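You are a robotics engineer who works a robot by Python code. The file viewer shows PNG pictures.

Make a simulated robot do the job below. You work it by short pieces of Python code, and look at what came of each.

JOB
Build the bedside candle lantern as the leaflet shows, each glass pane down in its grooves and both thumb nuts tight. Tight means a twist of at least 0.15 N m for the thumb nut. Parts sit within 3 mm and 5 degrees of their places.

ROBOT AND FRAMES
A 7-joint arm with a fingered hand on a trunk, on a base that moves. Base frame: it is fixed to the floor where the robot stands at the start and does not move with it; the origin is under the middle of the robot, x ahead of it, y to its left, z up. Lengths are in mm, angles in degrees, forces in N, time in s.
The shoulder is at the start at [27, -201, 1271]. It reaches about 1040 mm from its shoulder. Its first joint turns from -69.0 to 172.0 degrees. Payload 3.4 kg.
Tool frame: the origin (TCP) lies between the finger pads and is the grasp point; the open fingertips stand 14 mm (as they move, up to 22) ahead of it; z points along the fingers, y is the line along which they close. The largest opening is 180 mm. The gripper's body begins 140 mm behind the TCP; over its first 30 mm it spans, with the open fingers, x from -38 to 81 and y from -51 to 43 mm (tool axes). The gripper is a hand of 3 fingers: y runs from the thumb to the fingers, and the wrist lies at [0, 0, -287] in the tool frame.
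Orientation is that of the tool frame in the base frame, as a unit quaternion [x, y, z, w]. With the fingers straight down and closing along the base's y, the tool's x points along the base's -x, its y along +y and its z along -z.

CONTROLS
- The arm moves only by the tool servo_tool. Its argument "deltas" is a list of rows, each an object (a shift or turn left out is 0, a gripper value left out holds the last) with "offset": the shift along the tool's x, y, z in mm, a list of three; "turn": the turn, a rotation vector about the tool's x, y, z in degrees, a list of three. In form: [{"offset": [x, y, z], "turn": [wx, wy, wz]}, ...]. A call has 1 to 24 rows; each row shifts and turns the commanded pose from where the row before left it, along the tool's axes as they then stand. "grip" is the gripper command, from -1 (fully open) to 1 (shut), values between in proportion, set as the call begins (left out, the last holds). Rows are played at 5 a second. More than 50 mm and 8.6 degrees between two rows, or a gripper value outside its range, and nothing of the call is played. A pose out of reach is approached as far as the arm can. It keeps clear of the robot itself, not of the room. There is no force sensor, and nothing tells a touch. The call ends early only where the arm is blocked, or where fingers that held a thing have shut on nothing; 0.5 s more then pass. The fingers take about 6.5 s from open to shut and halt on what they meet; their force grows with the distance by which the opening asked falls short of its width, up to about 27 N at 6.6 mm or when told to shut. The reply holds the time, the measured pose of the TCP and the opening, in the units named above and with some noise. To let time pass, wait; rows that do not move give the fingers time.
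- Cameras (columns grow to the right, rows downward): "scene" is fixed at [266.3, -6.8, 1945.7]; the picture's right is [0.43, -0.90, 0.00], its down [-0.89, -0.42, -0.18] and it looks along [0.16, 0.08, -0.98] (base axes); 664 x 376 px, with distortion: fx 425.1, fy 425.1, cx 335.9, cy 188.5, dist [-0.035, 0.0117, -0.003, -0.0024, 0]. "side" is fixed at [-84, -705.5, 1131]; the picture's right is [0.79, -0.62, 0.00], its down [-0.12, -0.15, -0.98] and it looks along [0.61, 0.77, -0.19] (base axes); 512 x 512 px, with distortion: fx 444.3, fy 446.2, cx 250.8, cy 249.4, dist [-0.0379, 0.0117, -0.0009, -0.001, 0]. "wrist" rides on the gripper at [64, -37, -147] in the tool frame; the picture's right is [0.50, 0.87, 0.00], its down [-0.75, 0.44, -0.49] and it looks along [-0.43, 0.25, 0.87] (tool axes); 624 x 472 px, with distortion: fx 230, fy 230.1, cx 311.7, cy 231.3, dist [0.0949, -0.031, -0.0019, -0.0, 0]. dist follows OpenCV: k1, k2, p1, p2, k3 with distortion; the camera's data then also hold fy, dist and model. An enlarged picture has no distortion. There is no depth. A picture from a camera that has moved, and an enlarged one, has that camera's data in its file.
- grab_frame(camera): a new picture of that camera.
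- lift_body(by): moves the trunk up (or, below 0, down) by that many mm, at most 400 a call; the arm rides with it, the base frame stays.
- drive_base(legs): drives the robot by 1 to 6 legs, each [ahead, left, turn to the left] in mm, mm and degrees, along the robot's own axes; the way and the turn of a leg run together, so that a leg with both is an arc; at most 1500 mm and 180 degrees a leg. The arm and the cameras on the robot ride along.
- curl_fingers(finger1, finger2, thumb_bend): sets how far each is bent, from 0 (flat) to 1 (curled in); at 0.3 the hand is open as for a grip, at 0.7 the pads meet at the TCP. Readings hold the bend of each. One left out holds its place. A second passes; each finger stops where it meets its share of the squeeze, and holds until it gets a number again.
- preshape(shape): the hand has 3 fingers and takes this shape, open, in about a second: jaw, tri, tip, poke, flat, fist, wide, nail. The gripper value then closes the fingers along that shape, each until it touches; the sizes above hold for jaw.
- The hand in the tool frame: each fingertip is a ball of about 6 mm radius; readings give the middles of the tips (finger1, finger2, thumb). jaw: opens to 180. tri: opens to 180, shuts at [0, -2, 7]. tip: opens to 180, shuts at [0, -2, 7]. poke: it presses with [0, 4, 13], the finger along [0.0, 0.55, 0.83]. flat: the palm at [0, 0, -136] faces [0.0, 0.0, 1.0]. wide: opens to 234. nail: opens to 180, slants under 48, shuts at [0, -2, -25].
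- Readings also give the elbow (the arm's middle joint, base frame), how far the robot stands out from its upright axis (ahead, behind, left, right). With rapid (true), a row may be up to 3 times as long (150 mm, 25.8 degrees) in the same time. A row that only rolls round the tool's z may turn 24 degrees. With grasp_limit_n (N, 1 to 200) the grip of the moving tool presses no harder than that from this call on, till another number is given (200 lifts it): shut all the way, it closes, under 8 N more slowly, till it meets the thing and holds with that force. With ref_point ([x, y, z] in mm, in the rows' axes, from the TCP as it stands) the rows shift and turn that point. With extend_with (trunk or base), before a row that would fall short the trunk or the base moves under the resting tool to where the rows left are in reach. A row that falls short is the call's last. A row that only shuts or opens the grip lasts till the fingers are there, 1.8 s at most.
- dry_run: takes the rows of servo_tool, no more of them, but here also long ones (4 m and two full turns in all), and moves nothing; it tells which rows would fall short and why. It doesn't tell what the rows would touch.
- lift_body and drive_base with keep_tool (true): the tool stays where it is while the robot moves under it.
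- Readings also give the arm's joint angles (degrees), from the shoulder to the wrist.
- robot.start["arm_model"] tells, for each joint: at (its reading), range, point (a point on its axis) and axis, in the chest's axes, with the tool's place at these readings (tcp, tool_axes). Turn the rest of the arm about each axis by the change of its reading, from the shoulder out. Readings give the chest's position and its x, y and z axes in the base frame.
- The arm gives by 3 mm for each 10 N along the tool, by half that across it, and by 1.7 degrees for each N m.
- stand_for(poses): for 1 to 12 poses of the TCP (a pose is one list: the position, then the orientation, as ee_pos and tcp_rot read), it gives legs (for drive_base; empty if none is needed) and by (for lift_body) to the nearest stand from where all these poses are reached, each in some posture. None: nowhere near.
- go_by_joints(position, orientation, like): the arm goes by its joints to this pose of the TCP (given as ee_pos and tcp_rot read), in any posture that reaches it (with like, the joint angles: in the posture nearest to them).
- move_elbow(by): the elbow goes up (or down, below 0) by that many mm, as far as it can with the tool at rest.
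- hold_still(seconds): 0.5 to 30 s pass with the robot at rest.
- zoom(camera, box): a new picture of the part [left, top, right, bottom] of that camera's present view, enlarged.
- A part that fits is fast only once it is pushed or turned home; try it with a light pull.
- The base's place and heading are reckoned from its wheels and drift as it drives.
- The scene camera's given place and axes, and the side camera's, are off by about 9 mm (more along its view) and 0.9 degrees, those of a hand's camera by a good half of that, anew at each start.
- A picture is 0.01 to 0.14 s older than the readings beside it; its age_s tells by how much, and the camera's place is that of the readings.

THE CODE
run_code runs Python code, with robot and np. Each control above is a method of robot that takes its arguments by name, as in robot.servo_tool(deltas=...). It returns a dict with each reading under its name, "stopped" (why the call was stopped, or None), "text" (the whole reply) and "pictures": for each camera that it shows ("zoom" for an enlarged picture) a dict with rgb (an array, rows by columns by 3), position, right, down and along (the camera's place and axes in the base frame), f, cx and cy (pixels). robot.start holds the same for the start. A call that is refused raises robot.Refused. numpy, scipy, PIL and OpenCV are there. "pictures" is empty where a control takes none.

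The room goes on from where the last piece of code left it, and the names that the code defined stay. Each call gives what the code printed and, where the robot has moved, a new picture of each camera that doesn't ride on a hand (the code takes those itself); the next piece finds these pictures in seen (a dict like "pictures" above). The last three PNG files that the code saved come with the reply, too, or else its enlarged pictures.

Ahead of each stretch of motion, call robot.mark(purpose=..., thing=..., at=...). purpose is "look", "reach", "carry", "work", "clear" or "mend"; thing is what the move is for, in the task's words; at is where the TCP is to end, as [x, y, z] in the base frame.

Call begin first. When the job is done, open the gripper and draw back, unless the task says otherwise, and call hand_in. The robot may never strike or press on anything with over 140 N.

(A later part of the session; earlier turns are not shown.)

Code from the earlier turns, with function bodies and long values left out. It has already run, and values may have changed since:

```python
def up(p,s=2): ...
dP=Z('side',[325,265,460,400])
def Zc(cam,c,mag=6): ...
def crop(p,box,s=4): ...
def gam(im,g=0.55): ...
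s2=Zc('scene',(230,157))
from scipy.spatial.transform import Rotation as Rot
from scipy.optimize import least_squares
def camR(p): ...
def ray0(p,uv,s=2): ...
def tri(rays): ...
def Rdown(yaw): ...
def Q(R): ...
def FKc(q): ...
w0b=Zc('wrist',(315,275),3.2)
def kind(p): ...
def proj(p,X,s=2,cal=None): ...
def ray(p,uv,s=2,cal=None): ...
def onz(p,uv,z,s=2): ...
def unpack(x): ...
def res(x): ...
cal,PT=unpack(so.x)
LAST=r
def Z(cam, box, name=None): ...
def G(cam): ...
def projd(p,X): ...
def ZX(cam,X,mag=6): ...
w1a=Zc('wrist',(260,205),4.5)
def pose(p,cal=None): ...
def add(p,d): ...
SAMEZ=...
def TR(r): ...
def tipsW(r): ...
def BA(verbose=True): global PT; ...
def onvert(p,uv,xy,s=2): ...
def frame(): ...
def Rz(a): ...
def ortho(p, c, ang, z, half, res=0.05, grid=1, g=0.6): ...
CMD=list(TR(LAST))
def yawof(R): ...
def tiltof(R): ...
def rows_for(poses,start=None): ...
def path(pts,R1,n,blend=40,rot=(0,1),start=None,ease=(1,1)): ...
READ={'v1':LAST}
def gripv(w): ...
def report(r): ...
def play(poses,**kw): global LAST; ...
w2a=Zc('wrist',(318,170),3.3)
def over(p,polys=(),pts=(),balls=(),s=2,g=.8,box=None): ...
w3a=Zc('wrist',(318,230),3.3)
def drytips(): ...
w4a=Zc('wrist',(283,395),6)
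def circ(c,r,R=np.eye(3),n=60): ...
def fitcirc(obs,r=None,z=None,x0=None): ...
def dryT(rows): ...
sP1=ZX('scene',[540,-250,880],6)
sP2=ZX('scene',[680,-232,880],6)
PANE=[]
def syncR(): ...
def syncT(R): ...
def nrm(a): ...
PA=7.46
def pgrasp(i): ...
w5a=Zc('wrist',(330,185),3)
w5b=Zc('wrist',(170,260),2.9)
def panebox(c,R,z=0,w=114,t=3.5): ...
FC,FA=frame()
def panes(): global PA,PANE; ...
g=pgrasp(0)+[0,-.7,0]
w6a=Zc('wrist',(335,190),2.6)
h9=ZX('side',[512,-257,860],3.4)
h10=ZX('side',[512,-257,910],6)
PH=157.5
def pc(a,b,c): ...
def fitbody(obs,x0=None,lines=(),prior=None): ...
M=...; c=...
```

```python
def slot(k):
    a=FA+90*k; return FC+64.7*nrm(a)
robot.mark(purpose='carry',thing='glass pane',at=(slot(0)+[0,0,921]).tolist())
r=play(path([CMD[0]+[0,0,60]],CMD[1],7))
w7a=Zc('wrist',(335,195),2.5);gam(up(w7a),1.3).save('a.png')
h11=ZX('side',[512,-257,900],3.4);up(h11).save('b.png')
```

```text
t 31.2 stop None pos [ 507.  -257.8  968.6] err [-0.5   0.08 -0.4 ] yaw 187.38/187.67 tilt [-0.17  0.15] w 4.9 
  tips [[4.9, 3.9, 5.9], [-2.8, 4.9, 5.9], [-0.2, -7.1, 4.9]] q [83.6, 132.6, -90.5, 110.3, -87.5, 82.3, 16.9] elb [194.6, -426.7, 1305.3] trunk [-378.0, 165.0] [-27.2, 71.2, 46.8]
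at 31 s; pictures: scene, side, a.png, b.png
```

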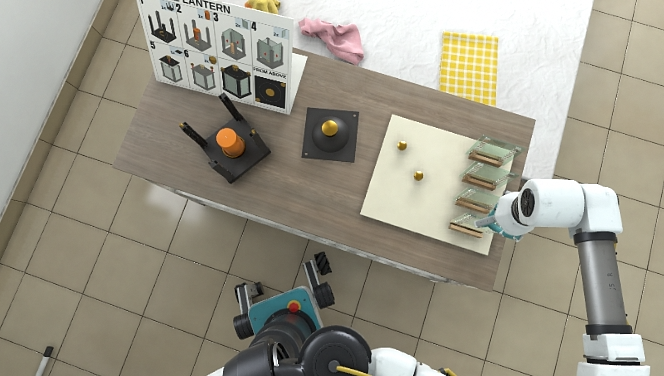

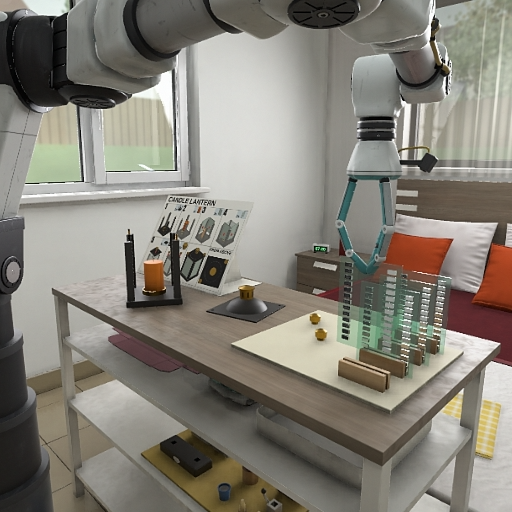

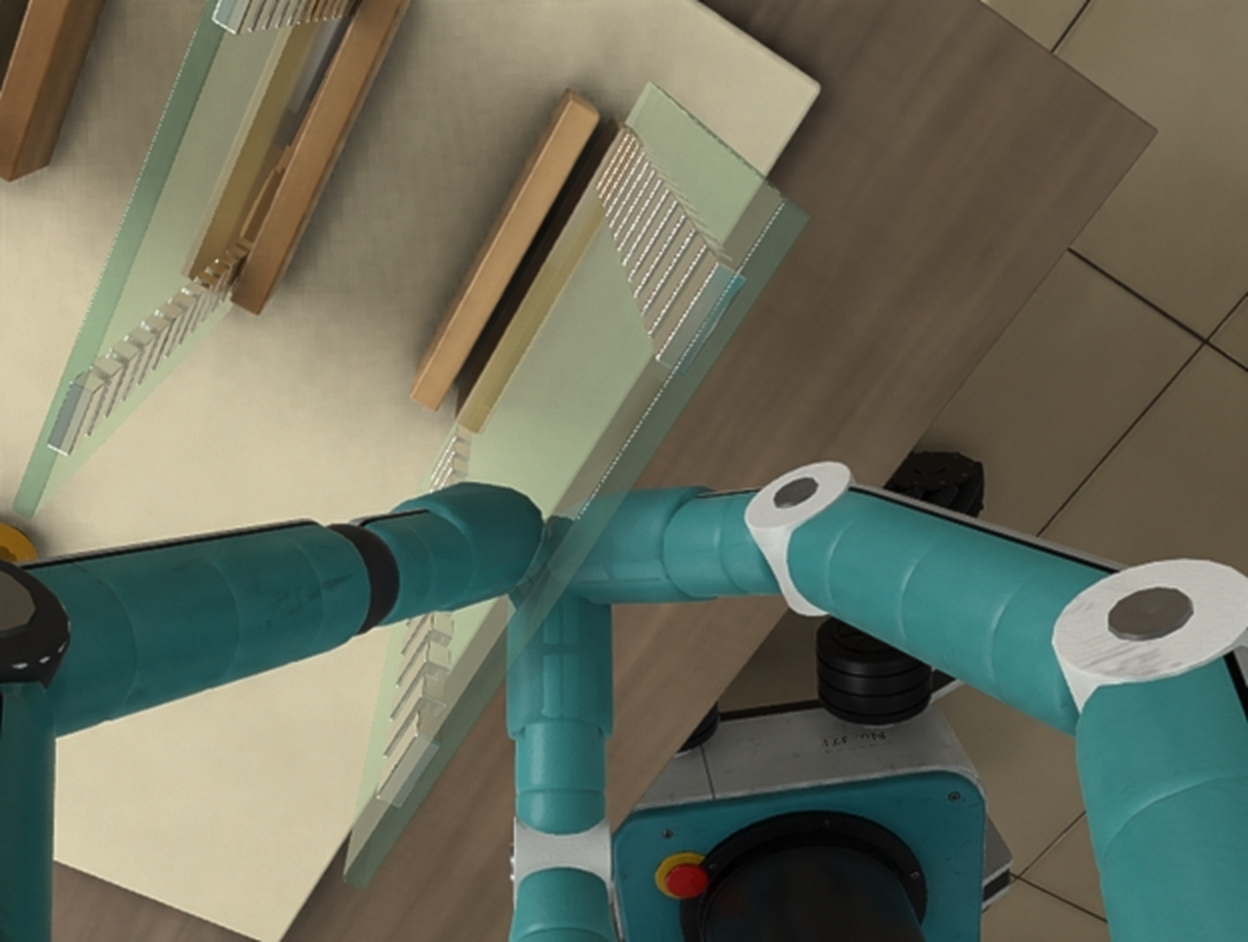

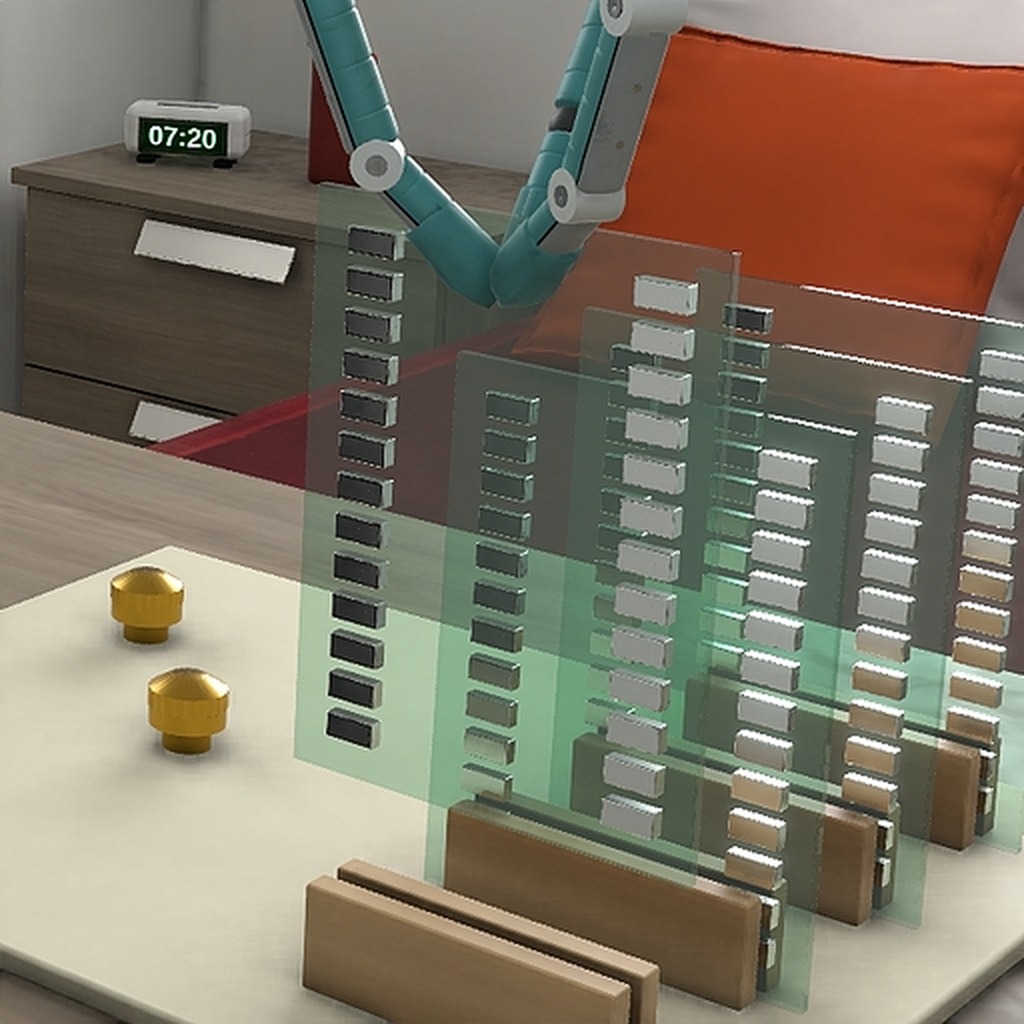

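```python
x,c,M=fitbody([(w7a,pc(1,-1,0),(783,196)),(w7a,pc(1,1,0),(809,213)),(w7a,pc(-1,-1,0),(344,878)),(w7a,pc(-1,1,0),(363,888)),(w7a,pc(1,-1,1),(649,82)),(h11,pc(-1,1,0),(319,184)),(h11,pc(-1,1,1),(294,758)),(h11,pc(1,-1,0),(741,251))])
print(c,yawof(M),tiltof(M))
def toolfor(x,cW,MW):
    Rb=Rot.from_rotvec(x[3:],degrees=True).as_matrix();R=MW@Rb.T;return np.array(cW)-R@x[:3],R
Tt,Rt=toolfor(x,slot(0)+[0,0,950+PH],Rdown(FA+180));print(Tt,yawof(Rt),tiltof(Rt))
ps=path([CMD[0]+[-5,20,70],[485,200,Tt[2]+10],Tt+[0,-25,10],Tt],Rt,24,blend=[40,150,14],rot=(.15,.95))
print(max(np.linalg.norm(x['offset']) for x in rows_for(ps)),max(np.linalg.norm(x['turn']) for x in rows_for(ps)));print(robot.dry_run(deltas=rows_for(ps))['text'])
```

```text
in tool [ 0.69 -1.34 -7.36 -0.34  0.31 -0.32] sd [0.08 0.08 0.14 0.1  0.07 0.08] res [ 0.5  0.   0.1 -0.6 -1.8  2.5 -0.2  1.2  0.7 -1.9 -0.2  0.7 -0.7  0.8  0.9  2.9]
[ 508.43 -258.33  975.95] 187.70308243277992 [-0.47 -0.2 ]
[ 464.16  487.51 1100.14] 244.91806847388898 [-0.14  0.44]
44.28847747354418 5.926937648627411
every row is in reach
fingertips at the last pose, as now bent (base frame): [[467.0, 482.0, 1094.0], [460.0, 485.0, 1093.0], [468.0, 494.0, 1094.0]]
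at 31 s; pictures: scene, side
```

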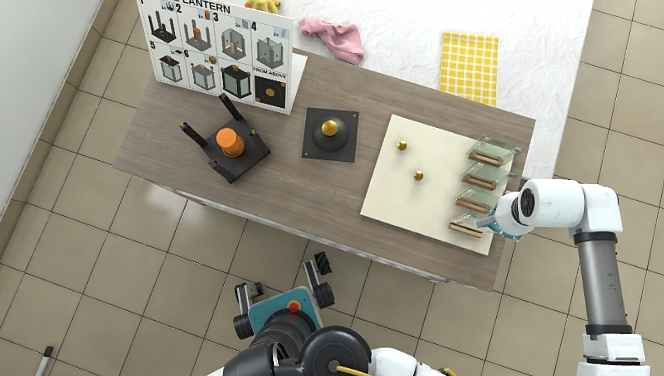

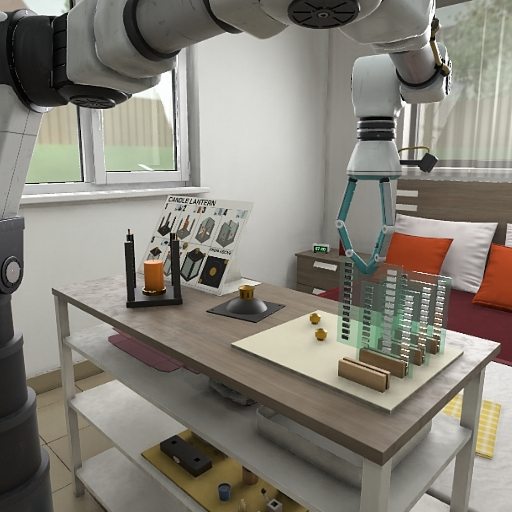

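```python
Tt,Rt=toolfor(x,slot(0)+[0,0,938+PH],Rdown(FA+180))
ps=path([CMD[0]+[-5,20,70],[485,200,Tt[2]+24],Tt+[0,0,28],Tt],Rt,24,blend=[40,150,14],rot=(.15,.92))
print(max(np.linalg.norm(x['offset']) for x in rows_for(ps)))
r=play(ps)
def bodyW(x):
    T,R=TR(LAST);return T+R@x[:3],R@Rot.from_rotvec(x[3:],degrees=True).as_matrix()
def groove(k):
    out=[];ZT=PT['inA'][2]
    for s in (1,-1):
        for (u0,u1) in [(58.4,60.3),(69.4,71.3)]:
            out.append([FC+Rz(FA+90*k)@[u,s*v,ZT] for u,v in [(u0,52.3),(u1,52.3),(u1,58.4),(u0,58.4)]])
    return out
def lookpane(x,k):
    global wa,wb,sa,da
    c,M=bodyW(x);bot=c+M@[0,0,PH]
    wa=Zc('wrist',(335,195),2.5);wb=ZX('wrist',c+M@pc(.55,0,1),6);da=ZX('side',bot+[0,0,70],5.5);sa=ZX('scene',bot+[0,0,25],6)
    up(wa).save('a.png');gam(up(da),.8).save('b.png');gam(up(sa),.8).save('c.png')
    for nm,p in [('wa',wa),('da',da),('sa',sa)]: print(nm,{s:np.round(proj(p,c+M@pc(*s))).tolist() for s in [(1,-1,0),(1,1,0),(-1,-1,0),(-1,1,0),(1,-1,1),(1,1,1),(-1,-1,1),(-1,1,1)]})
lookpane(x,0)
```

```text
45.47773289056182
t 37.1 stop None pos [ 465.1  488.5 1088.3] err [0.94 0.99 0.16] yaw 244.82/244.92 tilt [-0.35  0.55] w 4.8 
  tips [[4.9, 3.9, 5.9], [-2.5, 3.9, 6.0], [-0.2, -7.1, 4.9]] q [96.9, 23.1, -82.2, 62.7, -90.0, 100.6, 21.9] elb [475.0, 132.4, 1307.1] trunk [-378.0, 165.0] [-27.1, 71.2, 46.8]
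wa {(1, -1, 0): [778.0, 186.0], (1, 1, 0): [804.0, 202.0], (-1, -1, 0): [341.0, 871.0], (-1, 1, 0): [362.0, 880.0], (1, -1, 1): [648.0, 75.0], (1, 1, 1): [661.0, 84.0], (-1, -1, 1): [420.0, 483.0], (-1, 1, 1): [431.0, 489.0]}
da {(1, -1, 0): [724.0, 178.0], (1, 1, 0): [725.0, 178.0], (-1, -1, 0): [277.0, 178.0], (-1, 1, 0): [276.0, 179.0], (1, -1, 1): [742.0, 769.0], (1, 1, 1): [742.0, 771.0], (-1, -1, 1): [305.0, 781.0], (-1, 1, 1): [305.0, 783.0]}
sa {(1, -1, 0): [670.0, -97.0], (1, 1, 0): [681.0, -83.0], (-1, -1, 0): [154.0, 282.0], (-1, 1, 0): [165.0, 296.0], (1, -1, 1): [920.0, 254.0], (1, 1, 1): [930.0, 266.0], (-1, -1, 1): [482.0, 581.0], (-1, 1, 1): [492.0, 593.0]}
at 37 s; pictures: scene, side, a.png, b.png, c.png
```

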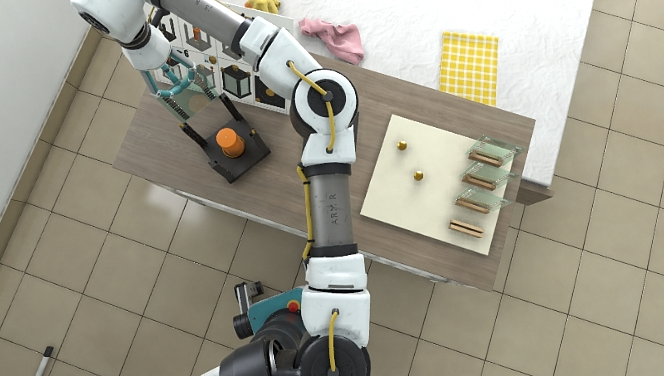

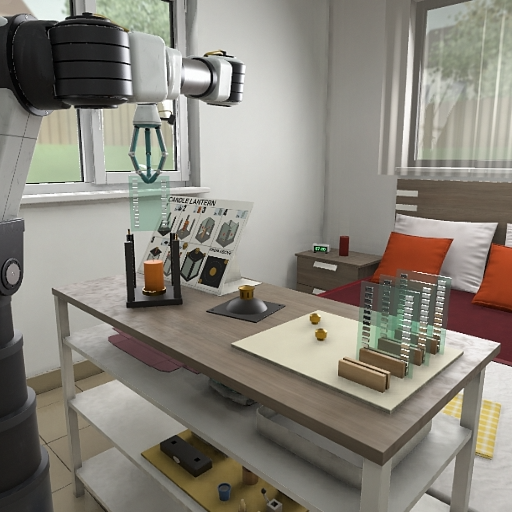

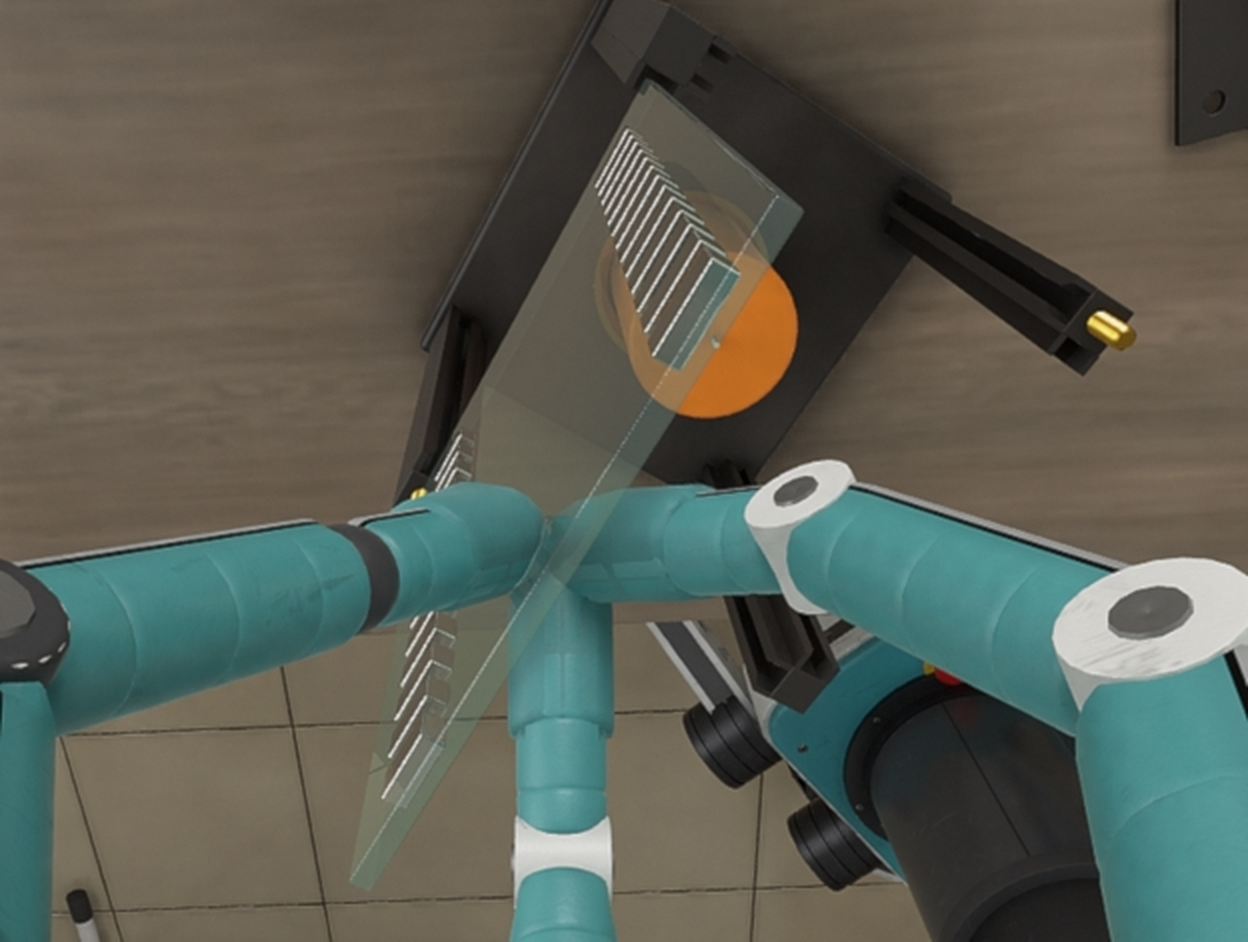

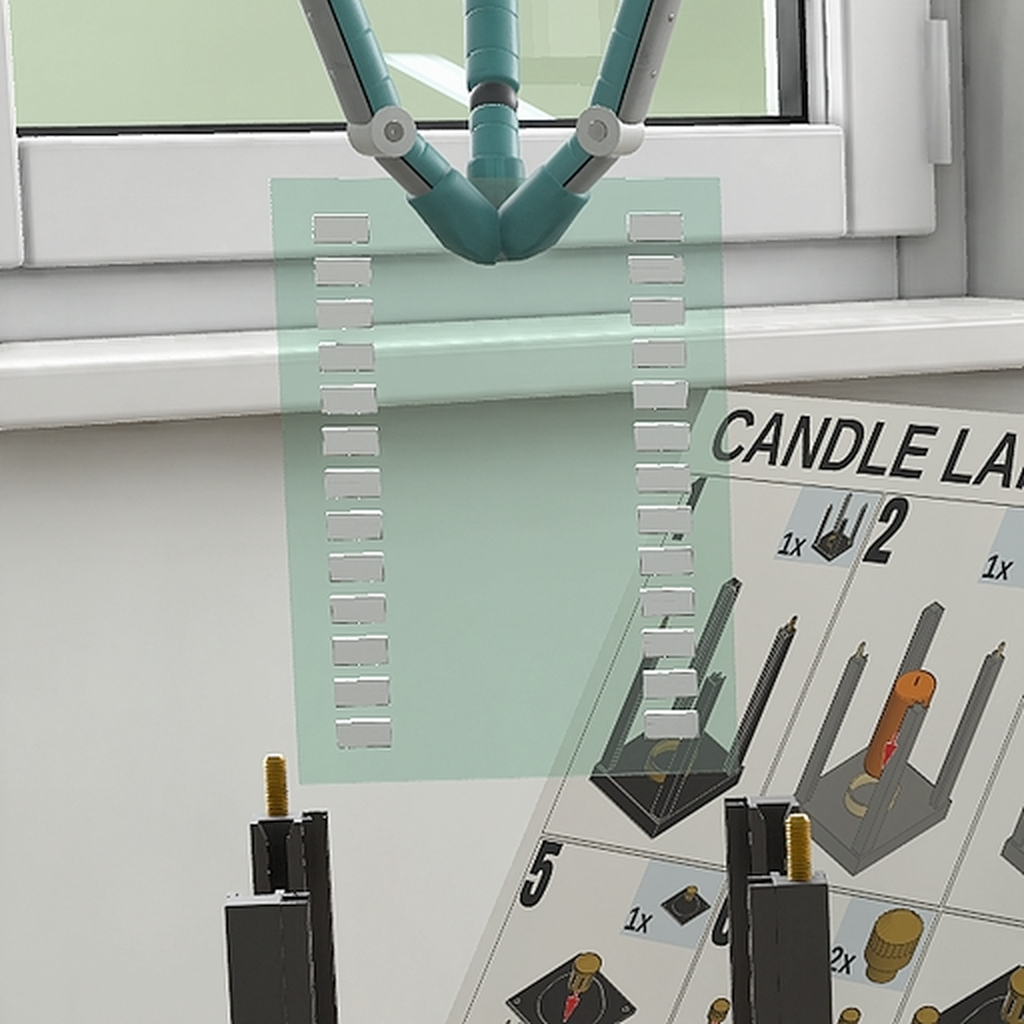

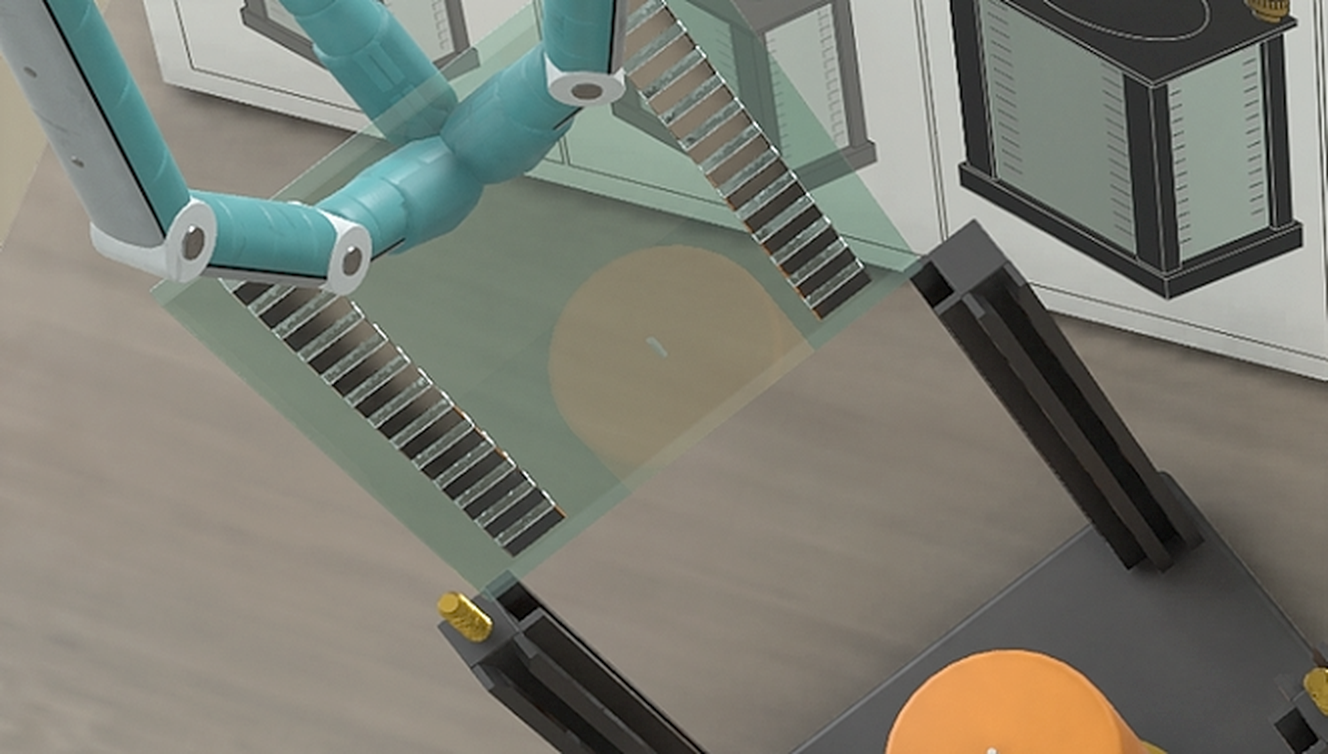

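```python
for p in [w1a,w2a,w3a,w4a,w5a,w6a,w7a,wa,G('wrist')]:
    T,R=TR(READ[p['view']]);print(p['view'],R.T@(p['position']-T),np.round((camR(p)@R).ravel(),4).tolist(),p['age_s'])
wc=ZX('wrist',PT['studB']+[0,-30,-20],6);wd=ZX('wrist',PT['postC'],6)
FP=['studA','studB','postC','postD','inA','inB']
over(wb,polys=groove(0),pts=[PT[k] for k in FP],g=.6).save('a.png')
over(wc,pts=[PT[k] for k in FP+['hole2','roof3']],g=.6).save('b.png')
over(wd,pts=[PT[k] for k in FP],g=.6).save('c.png')
print(proj(wb,PT['postD']),proj(wc,PT['studB']),proj(wd,PT['postC']))
```

```text
v1 [  64.93  -35.7  -147.74] [0.5002, 0.8659, 0.0009, -0.753, 0.4355, -0.4934, -0.4276, 0.2461, 0.8698] 0.119
v2 [  64.19  -36.76 -147.84] [0.5015, 0.8652, 0.0007, -0.7528, 0.4368, -0.4924, -0.4263, 0.2464, 0.8704] 0.101
v4 [  64.65  -36.32 -147.44] [0.5006, 0.8657, 0.0018, -0.7528, 0.4363, -0.4929, -0.4275, 0.2454, 0.8701] 0.112
v5 [  64.98  -36.25 -147.92] [0.4997, 0.8662, 0.0014, -0.7535, 0.4355, -0.4925, -0.4273, 0.245, 0.8703] 0.113
v8 [  64.    -36.33 -149.09] [0.5003, 0.8658, -0.0007, -0.7543, 0.4355, -0.4914, -0.4252, 0.2464, 0.8709] 0.117
v10 [  64.05  -35.92 -148.29] [0.5006, 0.8657, -0.0004, -0.7543, 0.4359, -0.4909, -0.4248, 0.246, 0.8712] 0.111
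v11 [  63.72  -35.67 -147.29] [0.5006, 0.8657, 0.0001, -0.754, 0.4361, -0.4912, -0.4252, 0.2458, 0.8711] 0.125
v12 [  63.37  -34.68 -148.5 ] [0.4991, 0.8665, 0.0015, -0.7544, 0.4354, -0.4913, -0.4264, 0.2441, 0.871] 0.107
v12 [  63.37  -34.68 -148.5 ] [0.4991, 0.8665, 0.0015, -0.7544, 0.4354, -0.4913, -0.4264, 0.2441, 0.871] 0.107
[789.35  40.05] [446.3  501.33] [633.28 471.97]
at 37 s; pictures: a.png, b.png, c.png
```

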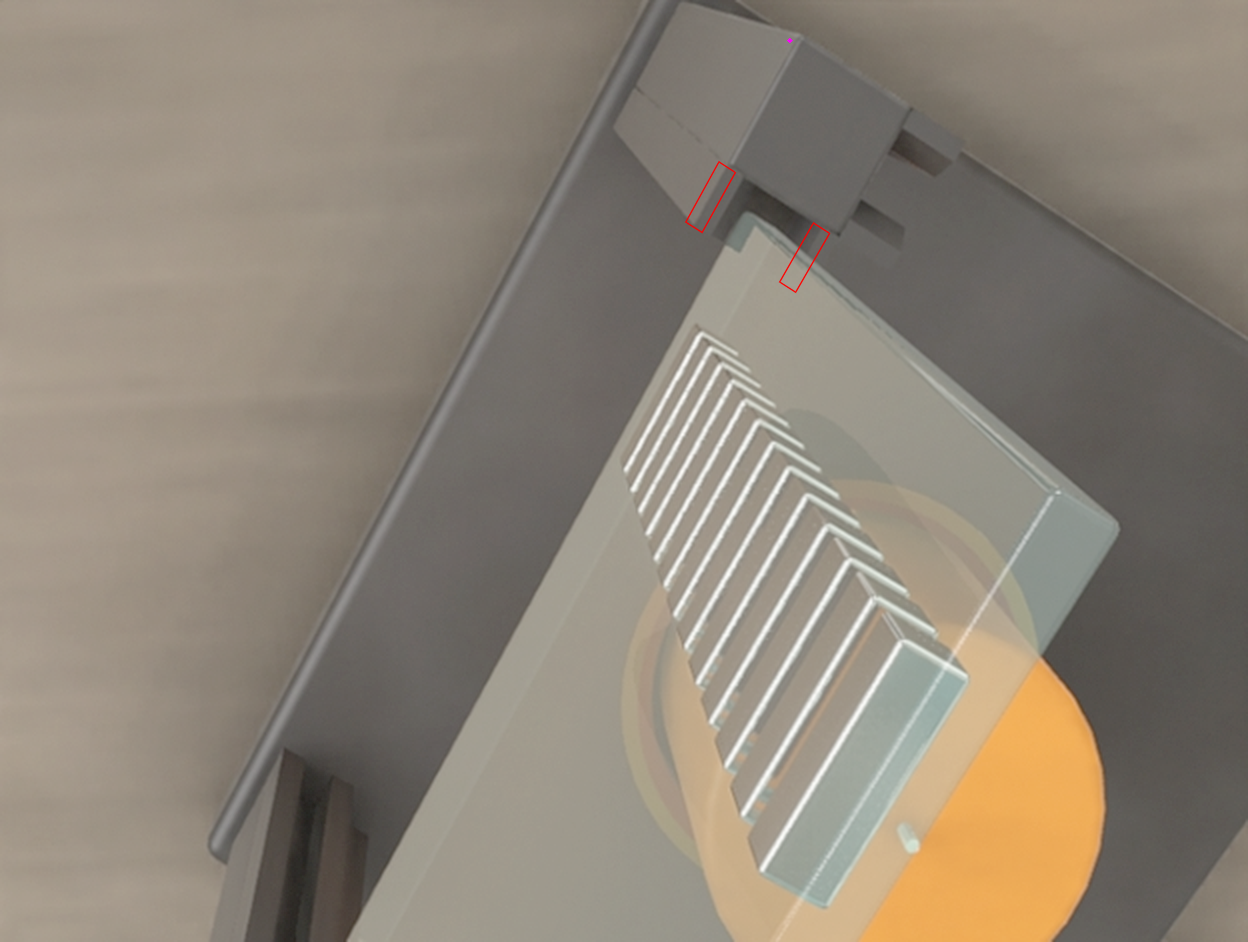

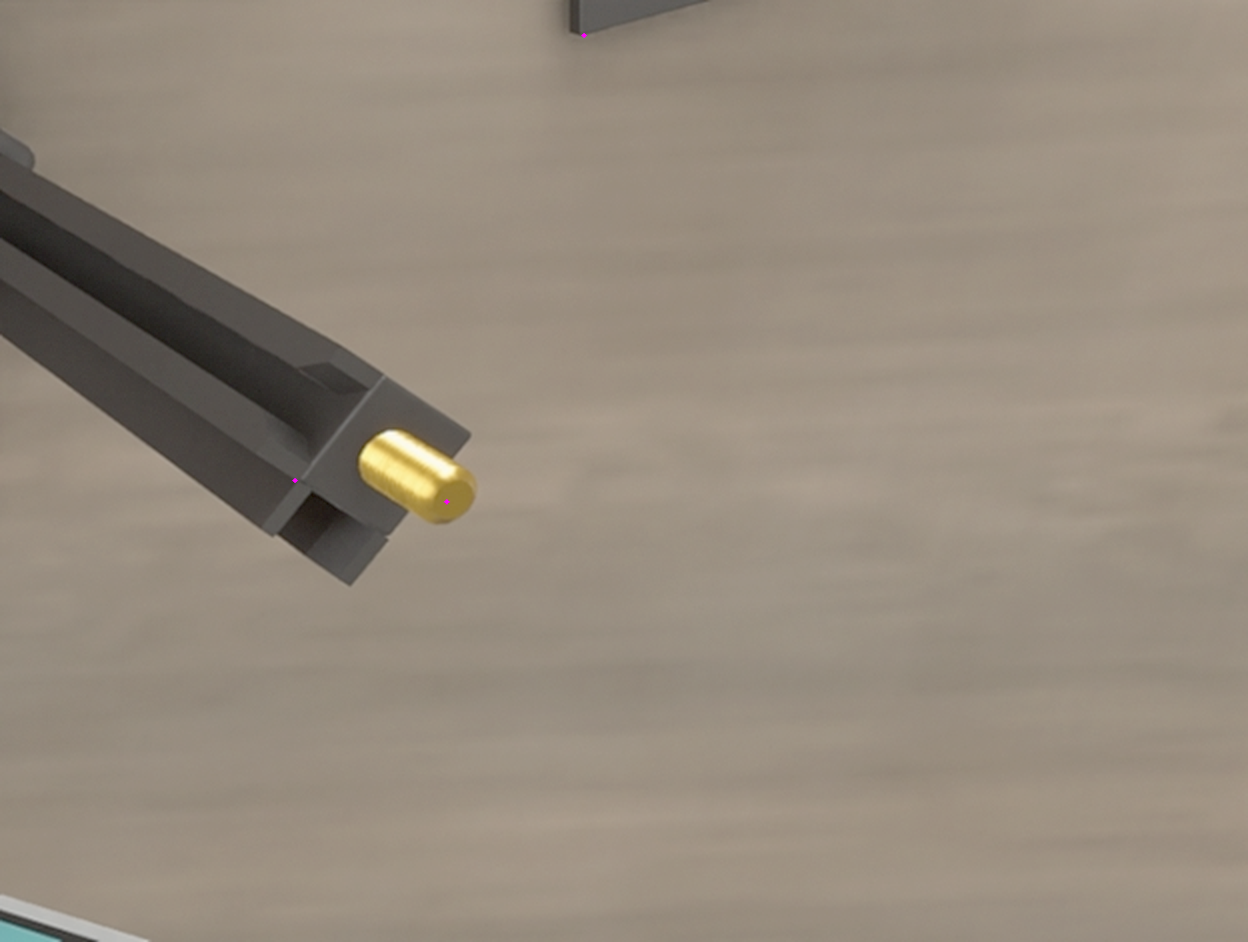

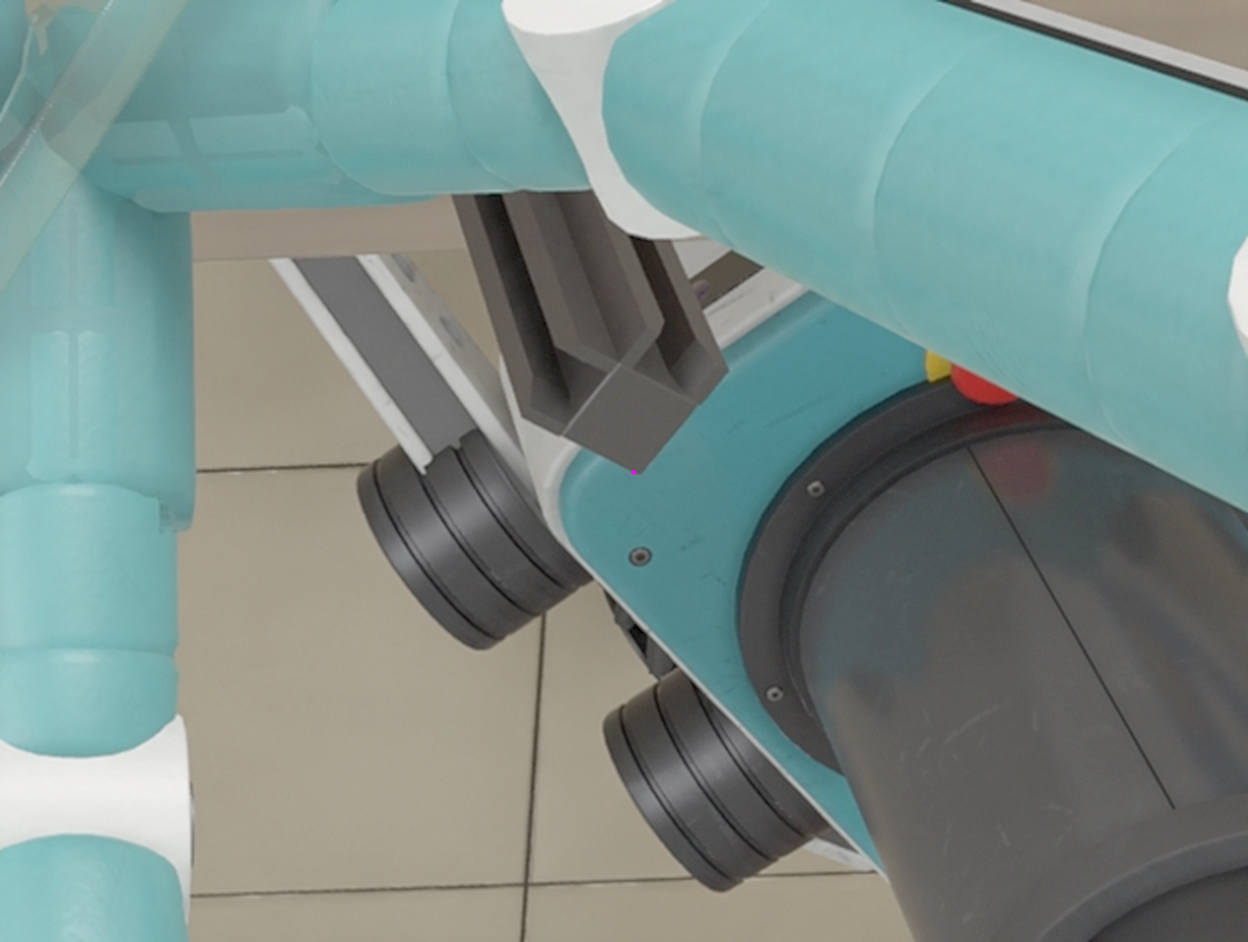

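```python
add(wb,{'postD':(798,33),'inD':(839,237)});add(wc,{'studB':(454,496),'inB':(303,476),'roof3':(581,35),'outB':(471,434)});add(wd,{'postC':(639,473),'inC':(620,361)})
add(sa,{'postD':(975,218),'inD':(963,296)});add(s2,{'inC':(465,428),'outB':(998,89)});add(da,{'studA':(275,756),'studB':(798,815),'postC':(224,906),'outB':(828,884)})
SAMEZ[1]=['postC','postD','inA','inB','inC','inD','outB']
FM={'studA':(1,1,0),'studB':(-1,-1,0),'postC':(-1,1,1),'postD':(1,-1,1),'outB':(-1,-1,1),'inA':(1,1,2),'inB':(-1,-1,2),'inC':(-1,1,2),'inD':(1,-1,2)}
def frame():
    def f(x): return np.concatenate([(Rz(x[2])@[a*x[3+i],b*x[3+i],0])[:2]+x[:2]-PT[k][:2] for k,(a,b,i) in FM.items()])
    so=least_squares(f,[438,429,65,64.6,71,58.3]);print('frame',so.x,np.abs(so.fun).max(),PT['inA'][2],PT['studA'][2]);return np.r_[so.x[:2],0],so.x[2]
BA(False);FC,FA=frame()
def panerep(c,M,k):
    Rk=Rz(-(FA+90*k));print('(normal out, along, z) top',Rk@(c-slot(k)),'bottom',Rk@(c+M@[0,0,PH]-slot(k)),'corners',Rk@(c+M@pc(1,0,1)-slot(k)),Rk@(c+M@pc(-1,0,1)-slot(k)),'yaw',yawof(M)-FA)
x,c,M=fitbody([(wb,pc(1,-1,0),(1057,489)),(wb,pc(1,1,0),(1122,527)),(wb,pc(1,-1,1),(746,209)),(wa,pc(-1,-1,0),(348,881)),(wa,pc(-1,1,0),(370,891)),
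 (da,pc(-1,1,0),(271,179)),(da,pc(1,1,0),(720,178)),(da,pc(-1,1,1),(300,784)),(da,pc(1,1,1),(737,772)),(sa,pc(-1,-1,0),(149,290))])
panerep(c,M,0)
def panewire(c,M): return [[c+M@pc(a,b,z) for a,b in [(1,1),(1,-1),(-1,-1),(-1,1)]] for z in (0,1)]
over(sa,polys=panewire(c,M)+groove(0),s=4,box=(800,380,2100,1380)).save('a.png')
```

```text
cost 59.7964047473478 dof 164
scene [-0.87 -5.47  6.12 -0.22  1.33  0.47] [1.3  1.14 0.98 0.06 0.06 0.04]
side [ 1.86 -5.31 -0.43  0.16  0.76  0.19] [1.03 0.99 0.95 0.04 0.06 0.03]
wrist [-5.87 -1.32  1.54  0.5   0.01 -0.25] [0.45 0.57 0.74 0.05 0.05 0.06]
v0 [ 2.9   2.17  0.3   0.03 -0.03  0.11] [0.87 0.8  0.4  0.06 0.07 0.05]
v1 [ 0.25  0.25 -0.09  0.02 -0.11  0.06] [0.31 0.31 0.24 0.05 0.05 0.04]
v12 [-0.12  0.23 -0.05 -0.02 -0.06 -0.  ] [0.33 0.32 0.26 0.06 0.06 0.06]
v2 [ 0.47 -0.25 -0.02 -0.02  0.03 -0.03] [0.25 0.25 0.23 0.05 0.05 0.05]
v5 [-0.11 -0.14  0.28  0.01  0.03 -0.08] [0.29 0.29 0.23 0.07 0.08 0.06]
v8 [-0.42 -0.18 -0.24 -0.03  0.01  0.04] [0.32 0.31 0.25 0.05 0.06 0.05]
frame [438.96 429.52  65.21  64.56  70.79  58.22] 0.32035517994052043 929.6821994738625 945.9358857179041
in tool [-0.22 -1.06 -7.66 -0.18  0.44 -0.91] sd [0.03 0.06 0.12 0.05 0.04 0.07] res [ 2.  -0.2 -1.8 -0.2 -0.5  1.2  0.7 -1.1 -0.8 -2.7 -1.6 -0.6 -1.4 -1.6 -0.1 -1.2  0.9 -3.   0.8  2.1]
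(normal out, along, z) top [   0.82    1.13 1095.96] bottom [  1.3    1.42 938.46] corners [  1.82 -55.58 938.36] [  0.78  58.42 938.57] yaw 180.51890280384578
at 37 s; pictures: a.png
```

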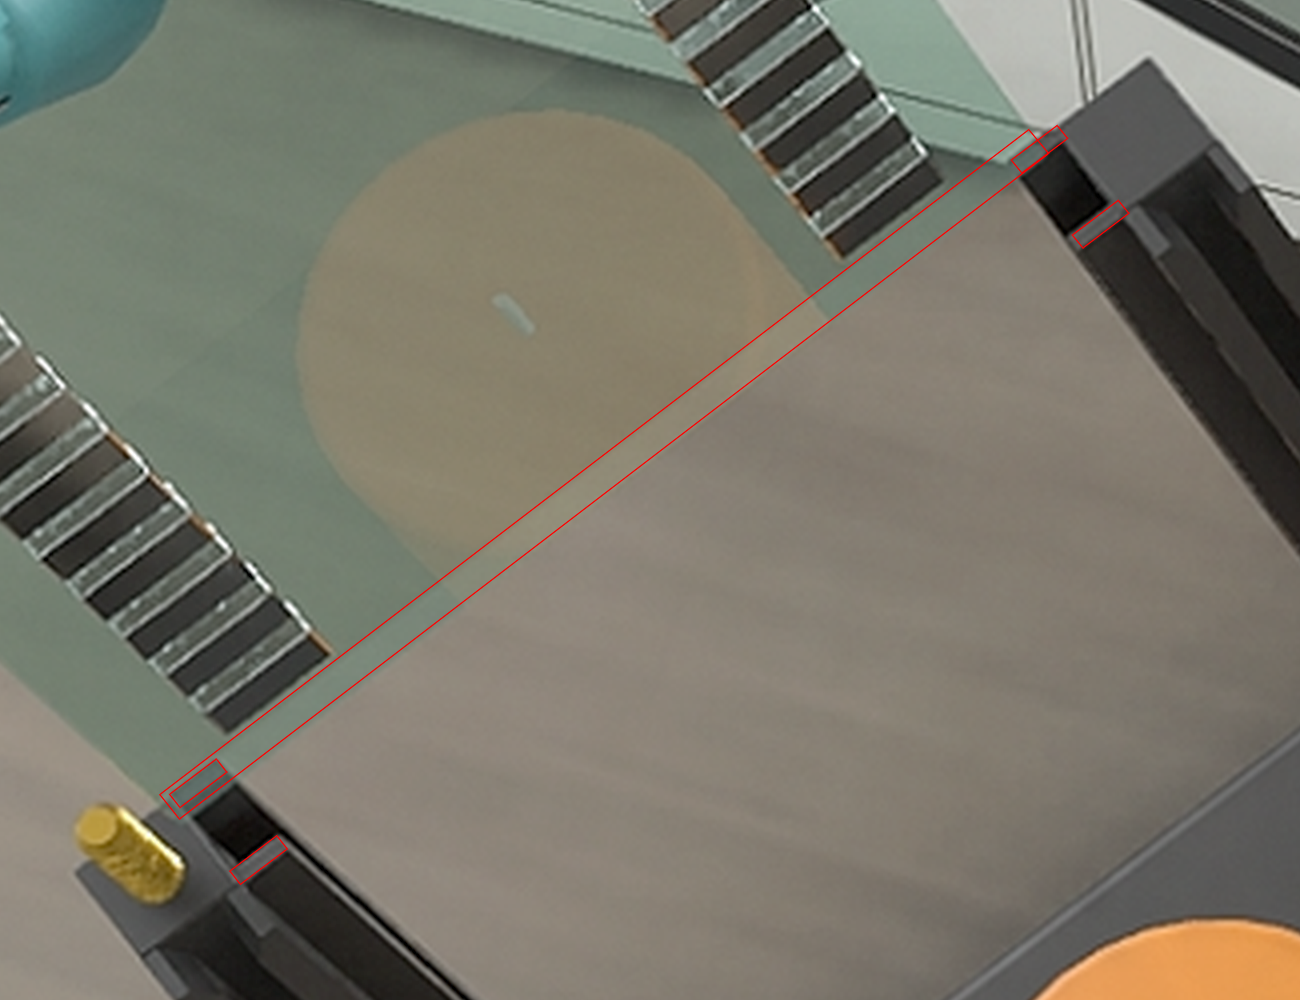

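```python
def adjust(k,dn,da_,dz,dyaw=0,n=4,**kw):
    d=Rz(FA+90*k)@[dn,da_,0]
    return play(path([CMD[0]+d*.8+[0,0,dz*.4],CMD[0]+d+[0,0,dz]],Rz(dyaw)@CMD[1],n,blend=3),**kw)
r=adjust(0,-1.1,-1.3,-7,-.5)
da=ZX('side',slot(0)+[0,0,940],6);wb=Zc('wrist',(340,150),6)
gam(crop(da,(90,180,430,340),4),.7).save('a.png');over(wb,polys=groove(0),g=.6).save('b.png')
```

```text
t 38.3 stop None pos [ 464.5  484.4 1079.9] err [-0.38 -1.57 -1.24] yaw 244.34/244.42 tilt [-0.35  0.55] w 4.8 
  tips [[4.9, 3.9, 5.9], [-2.5, 3.9, 6.0], [-0.2, -7.1, 4.9]] q [96.3, 23.6, -82.3, 63.5, -90.1, 100.1, 22.6] elb [474.8, 130.2, 1303.6] trunk [-378.0, 165.0] [-27.2, 71.2, 46.8]
at 38 s; pictures: scene, side, a.png, b.png
```

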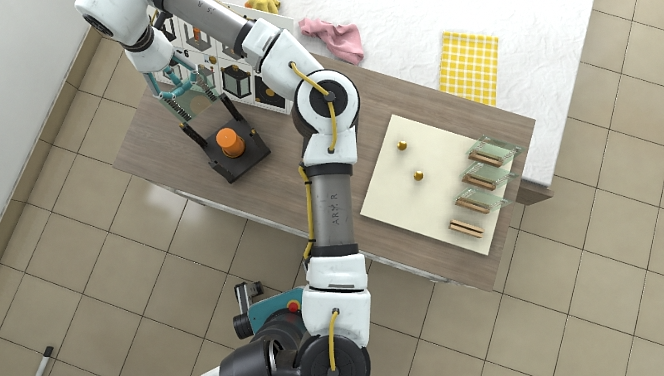

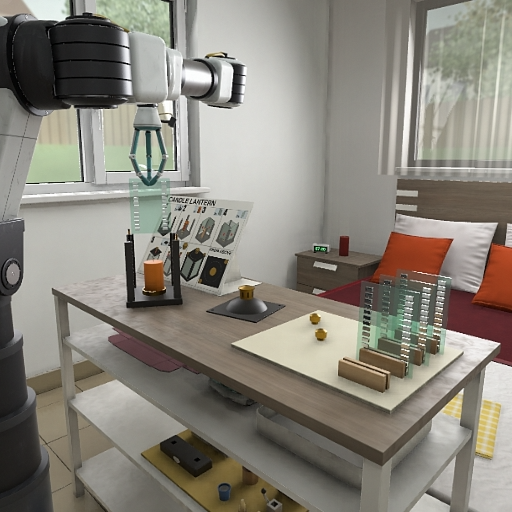

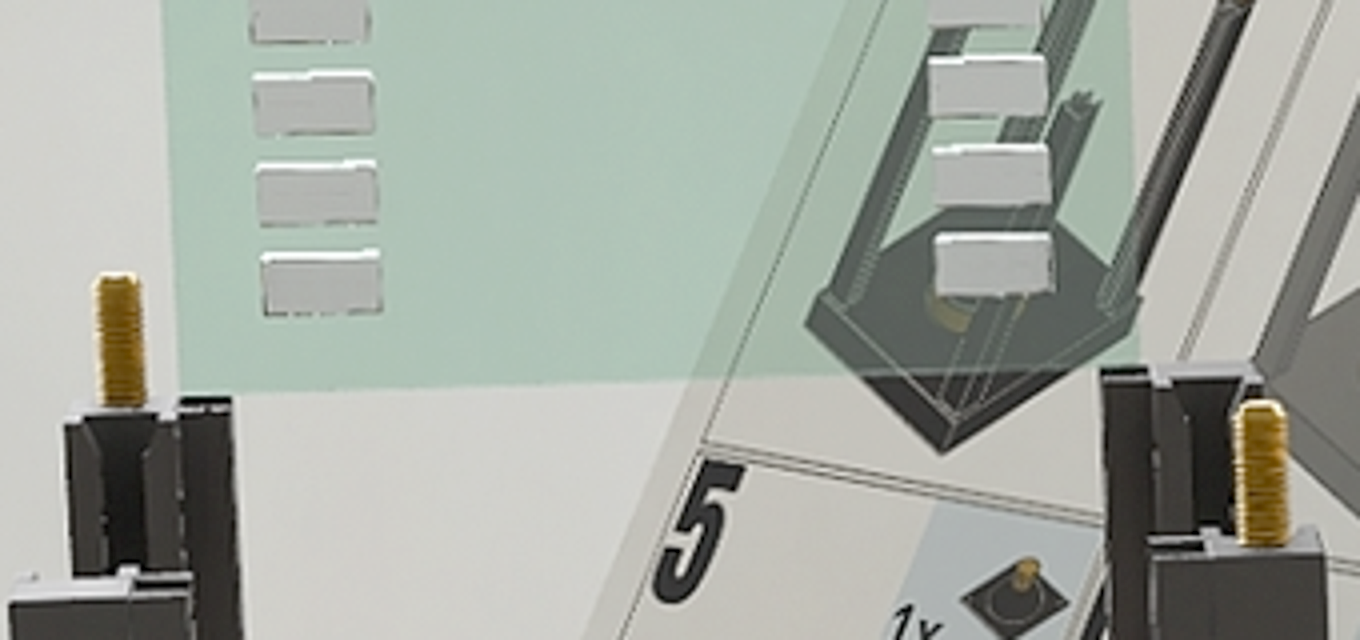

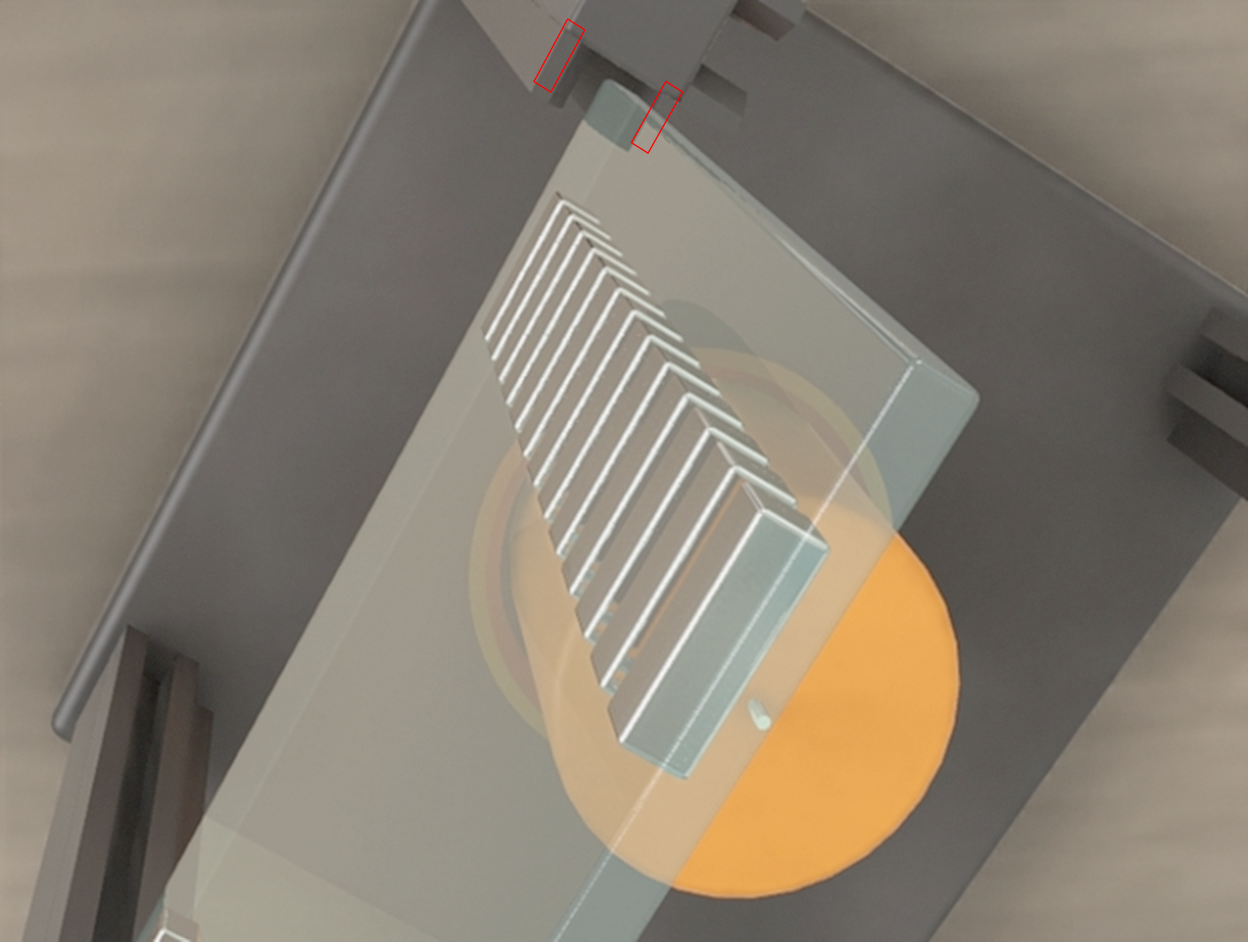

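```python
r=adjust(0,0.3,-0.1,-20,0,n=5)
da=ZX('side',slot(0)+[0,0,980],5.5);wb=Zc('wrist',(340,140),6);sa=ZX('scene',slot(0)+[0,0,930],6)
gam(up(da),.7).save('a.png');over(wb,g=.6).save('b.png');over(sa,g=.6).save('c.png')
```

```text
t 40.0 stop None pos [ 465.   487.4 1061.1] err [-0.1   1.2  -0.04] yaw 244.34/244.42 tilt [-0.35  0.55] w 4.8 
  tips [[4.9, 3.9, 5.9], [-2.5, 3.9, 6.0], [-0.2, -7.1, 4.9]] q [94.7, 23.9, -82.8, 64.0, -90.8, 98.5, 22.7] elb [476.5, 132.8, 1295.0] trunk [-378.0, 165.0] [-27.1, 71.2, 46.8]
at 40 s; pictures: scene, side, a.png, b.png, c.png
```

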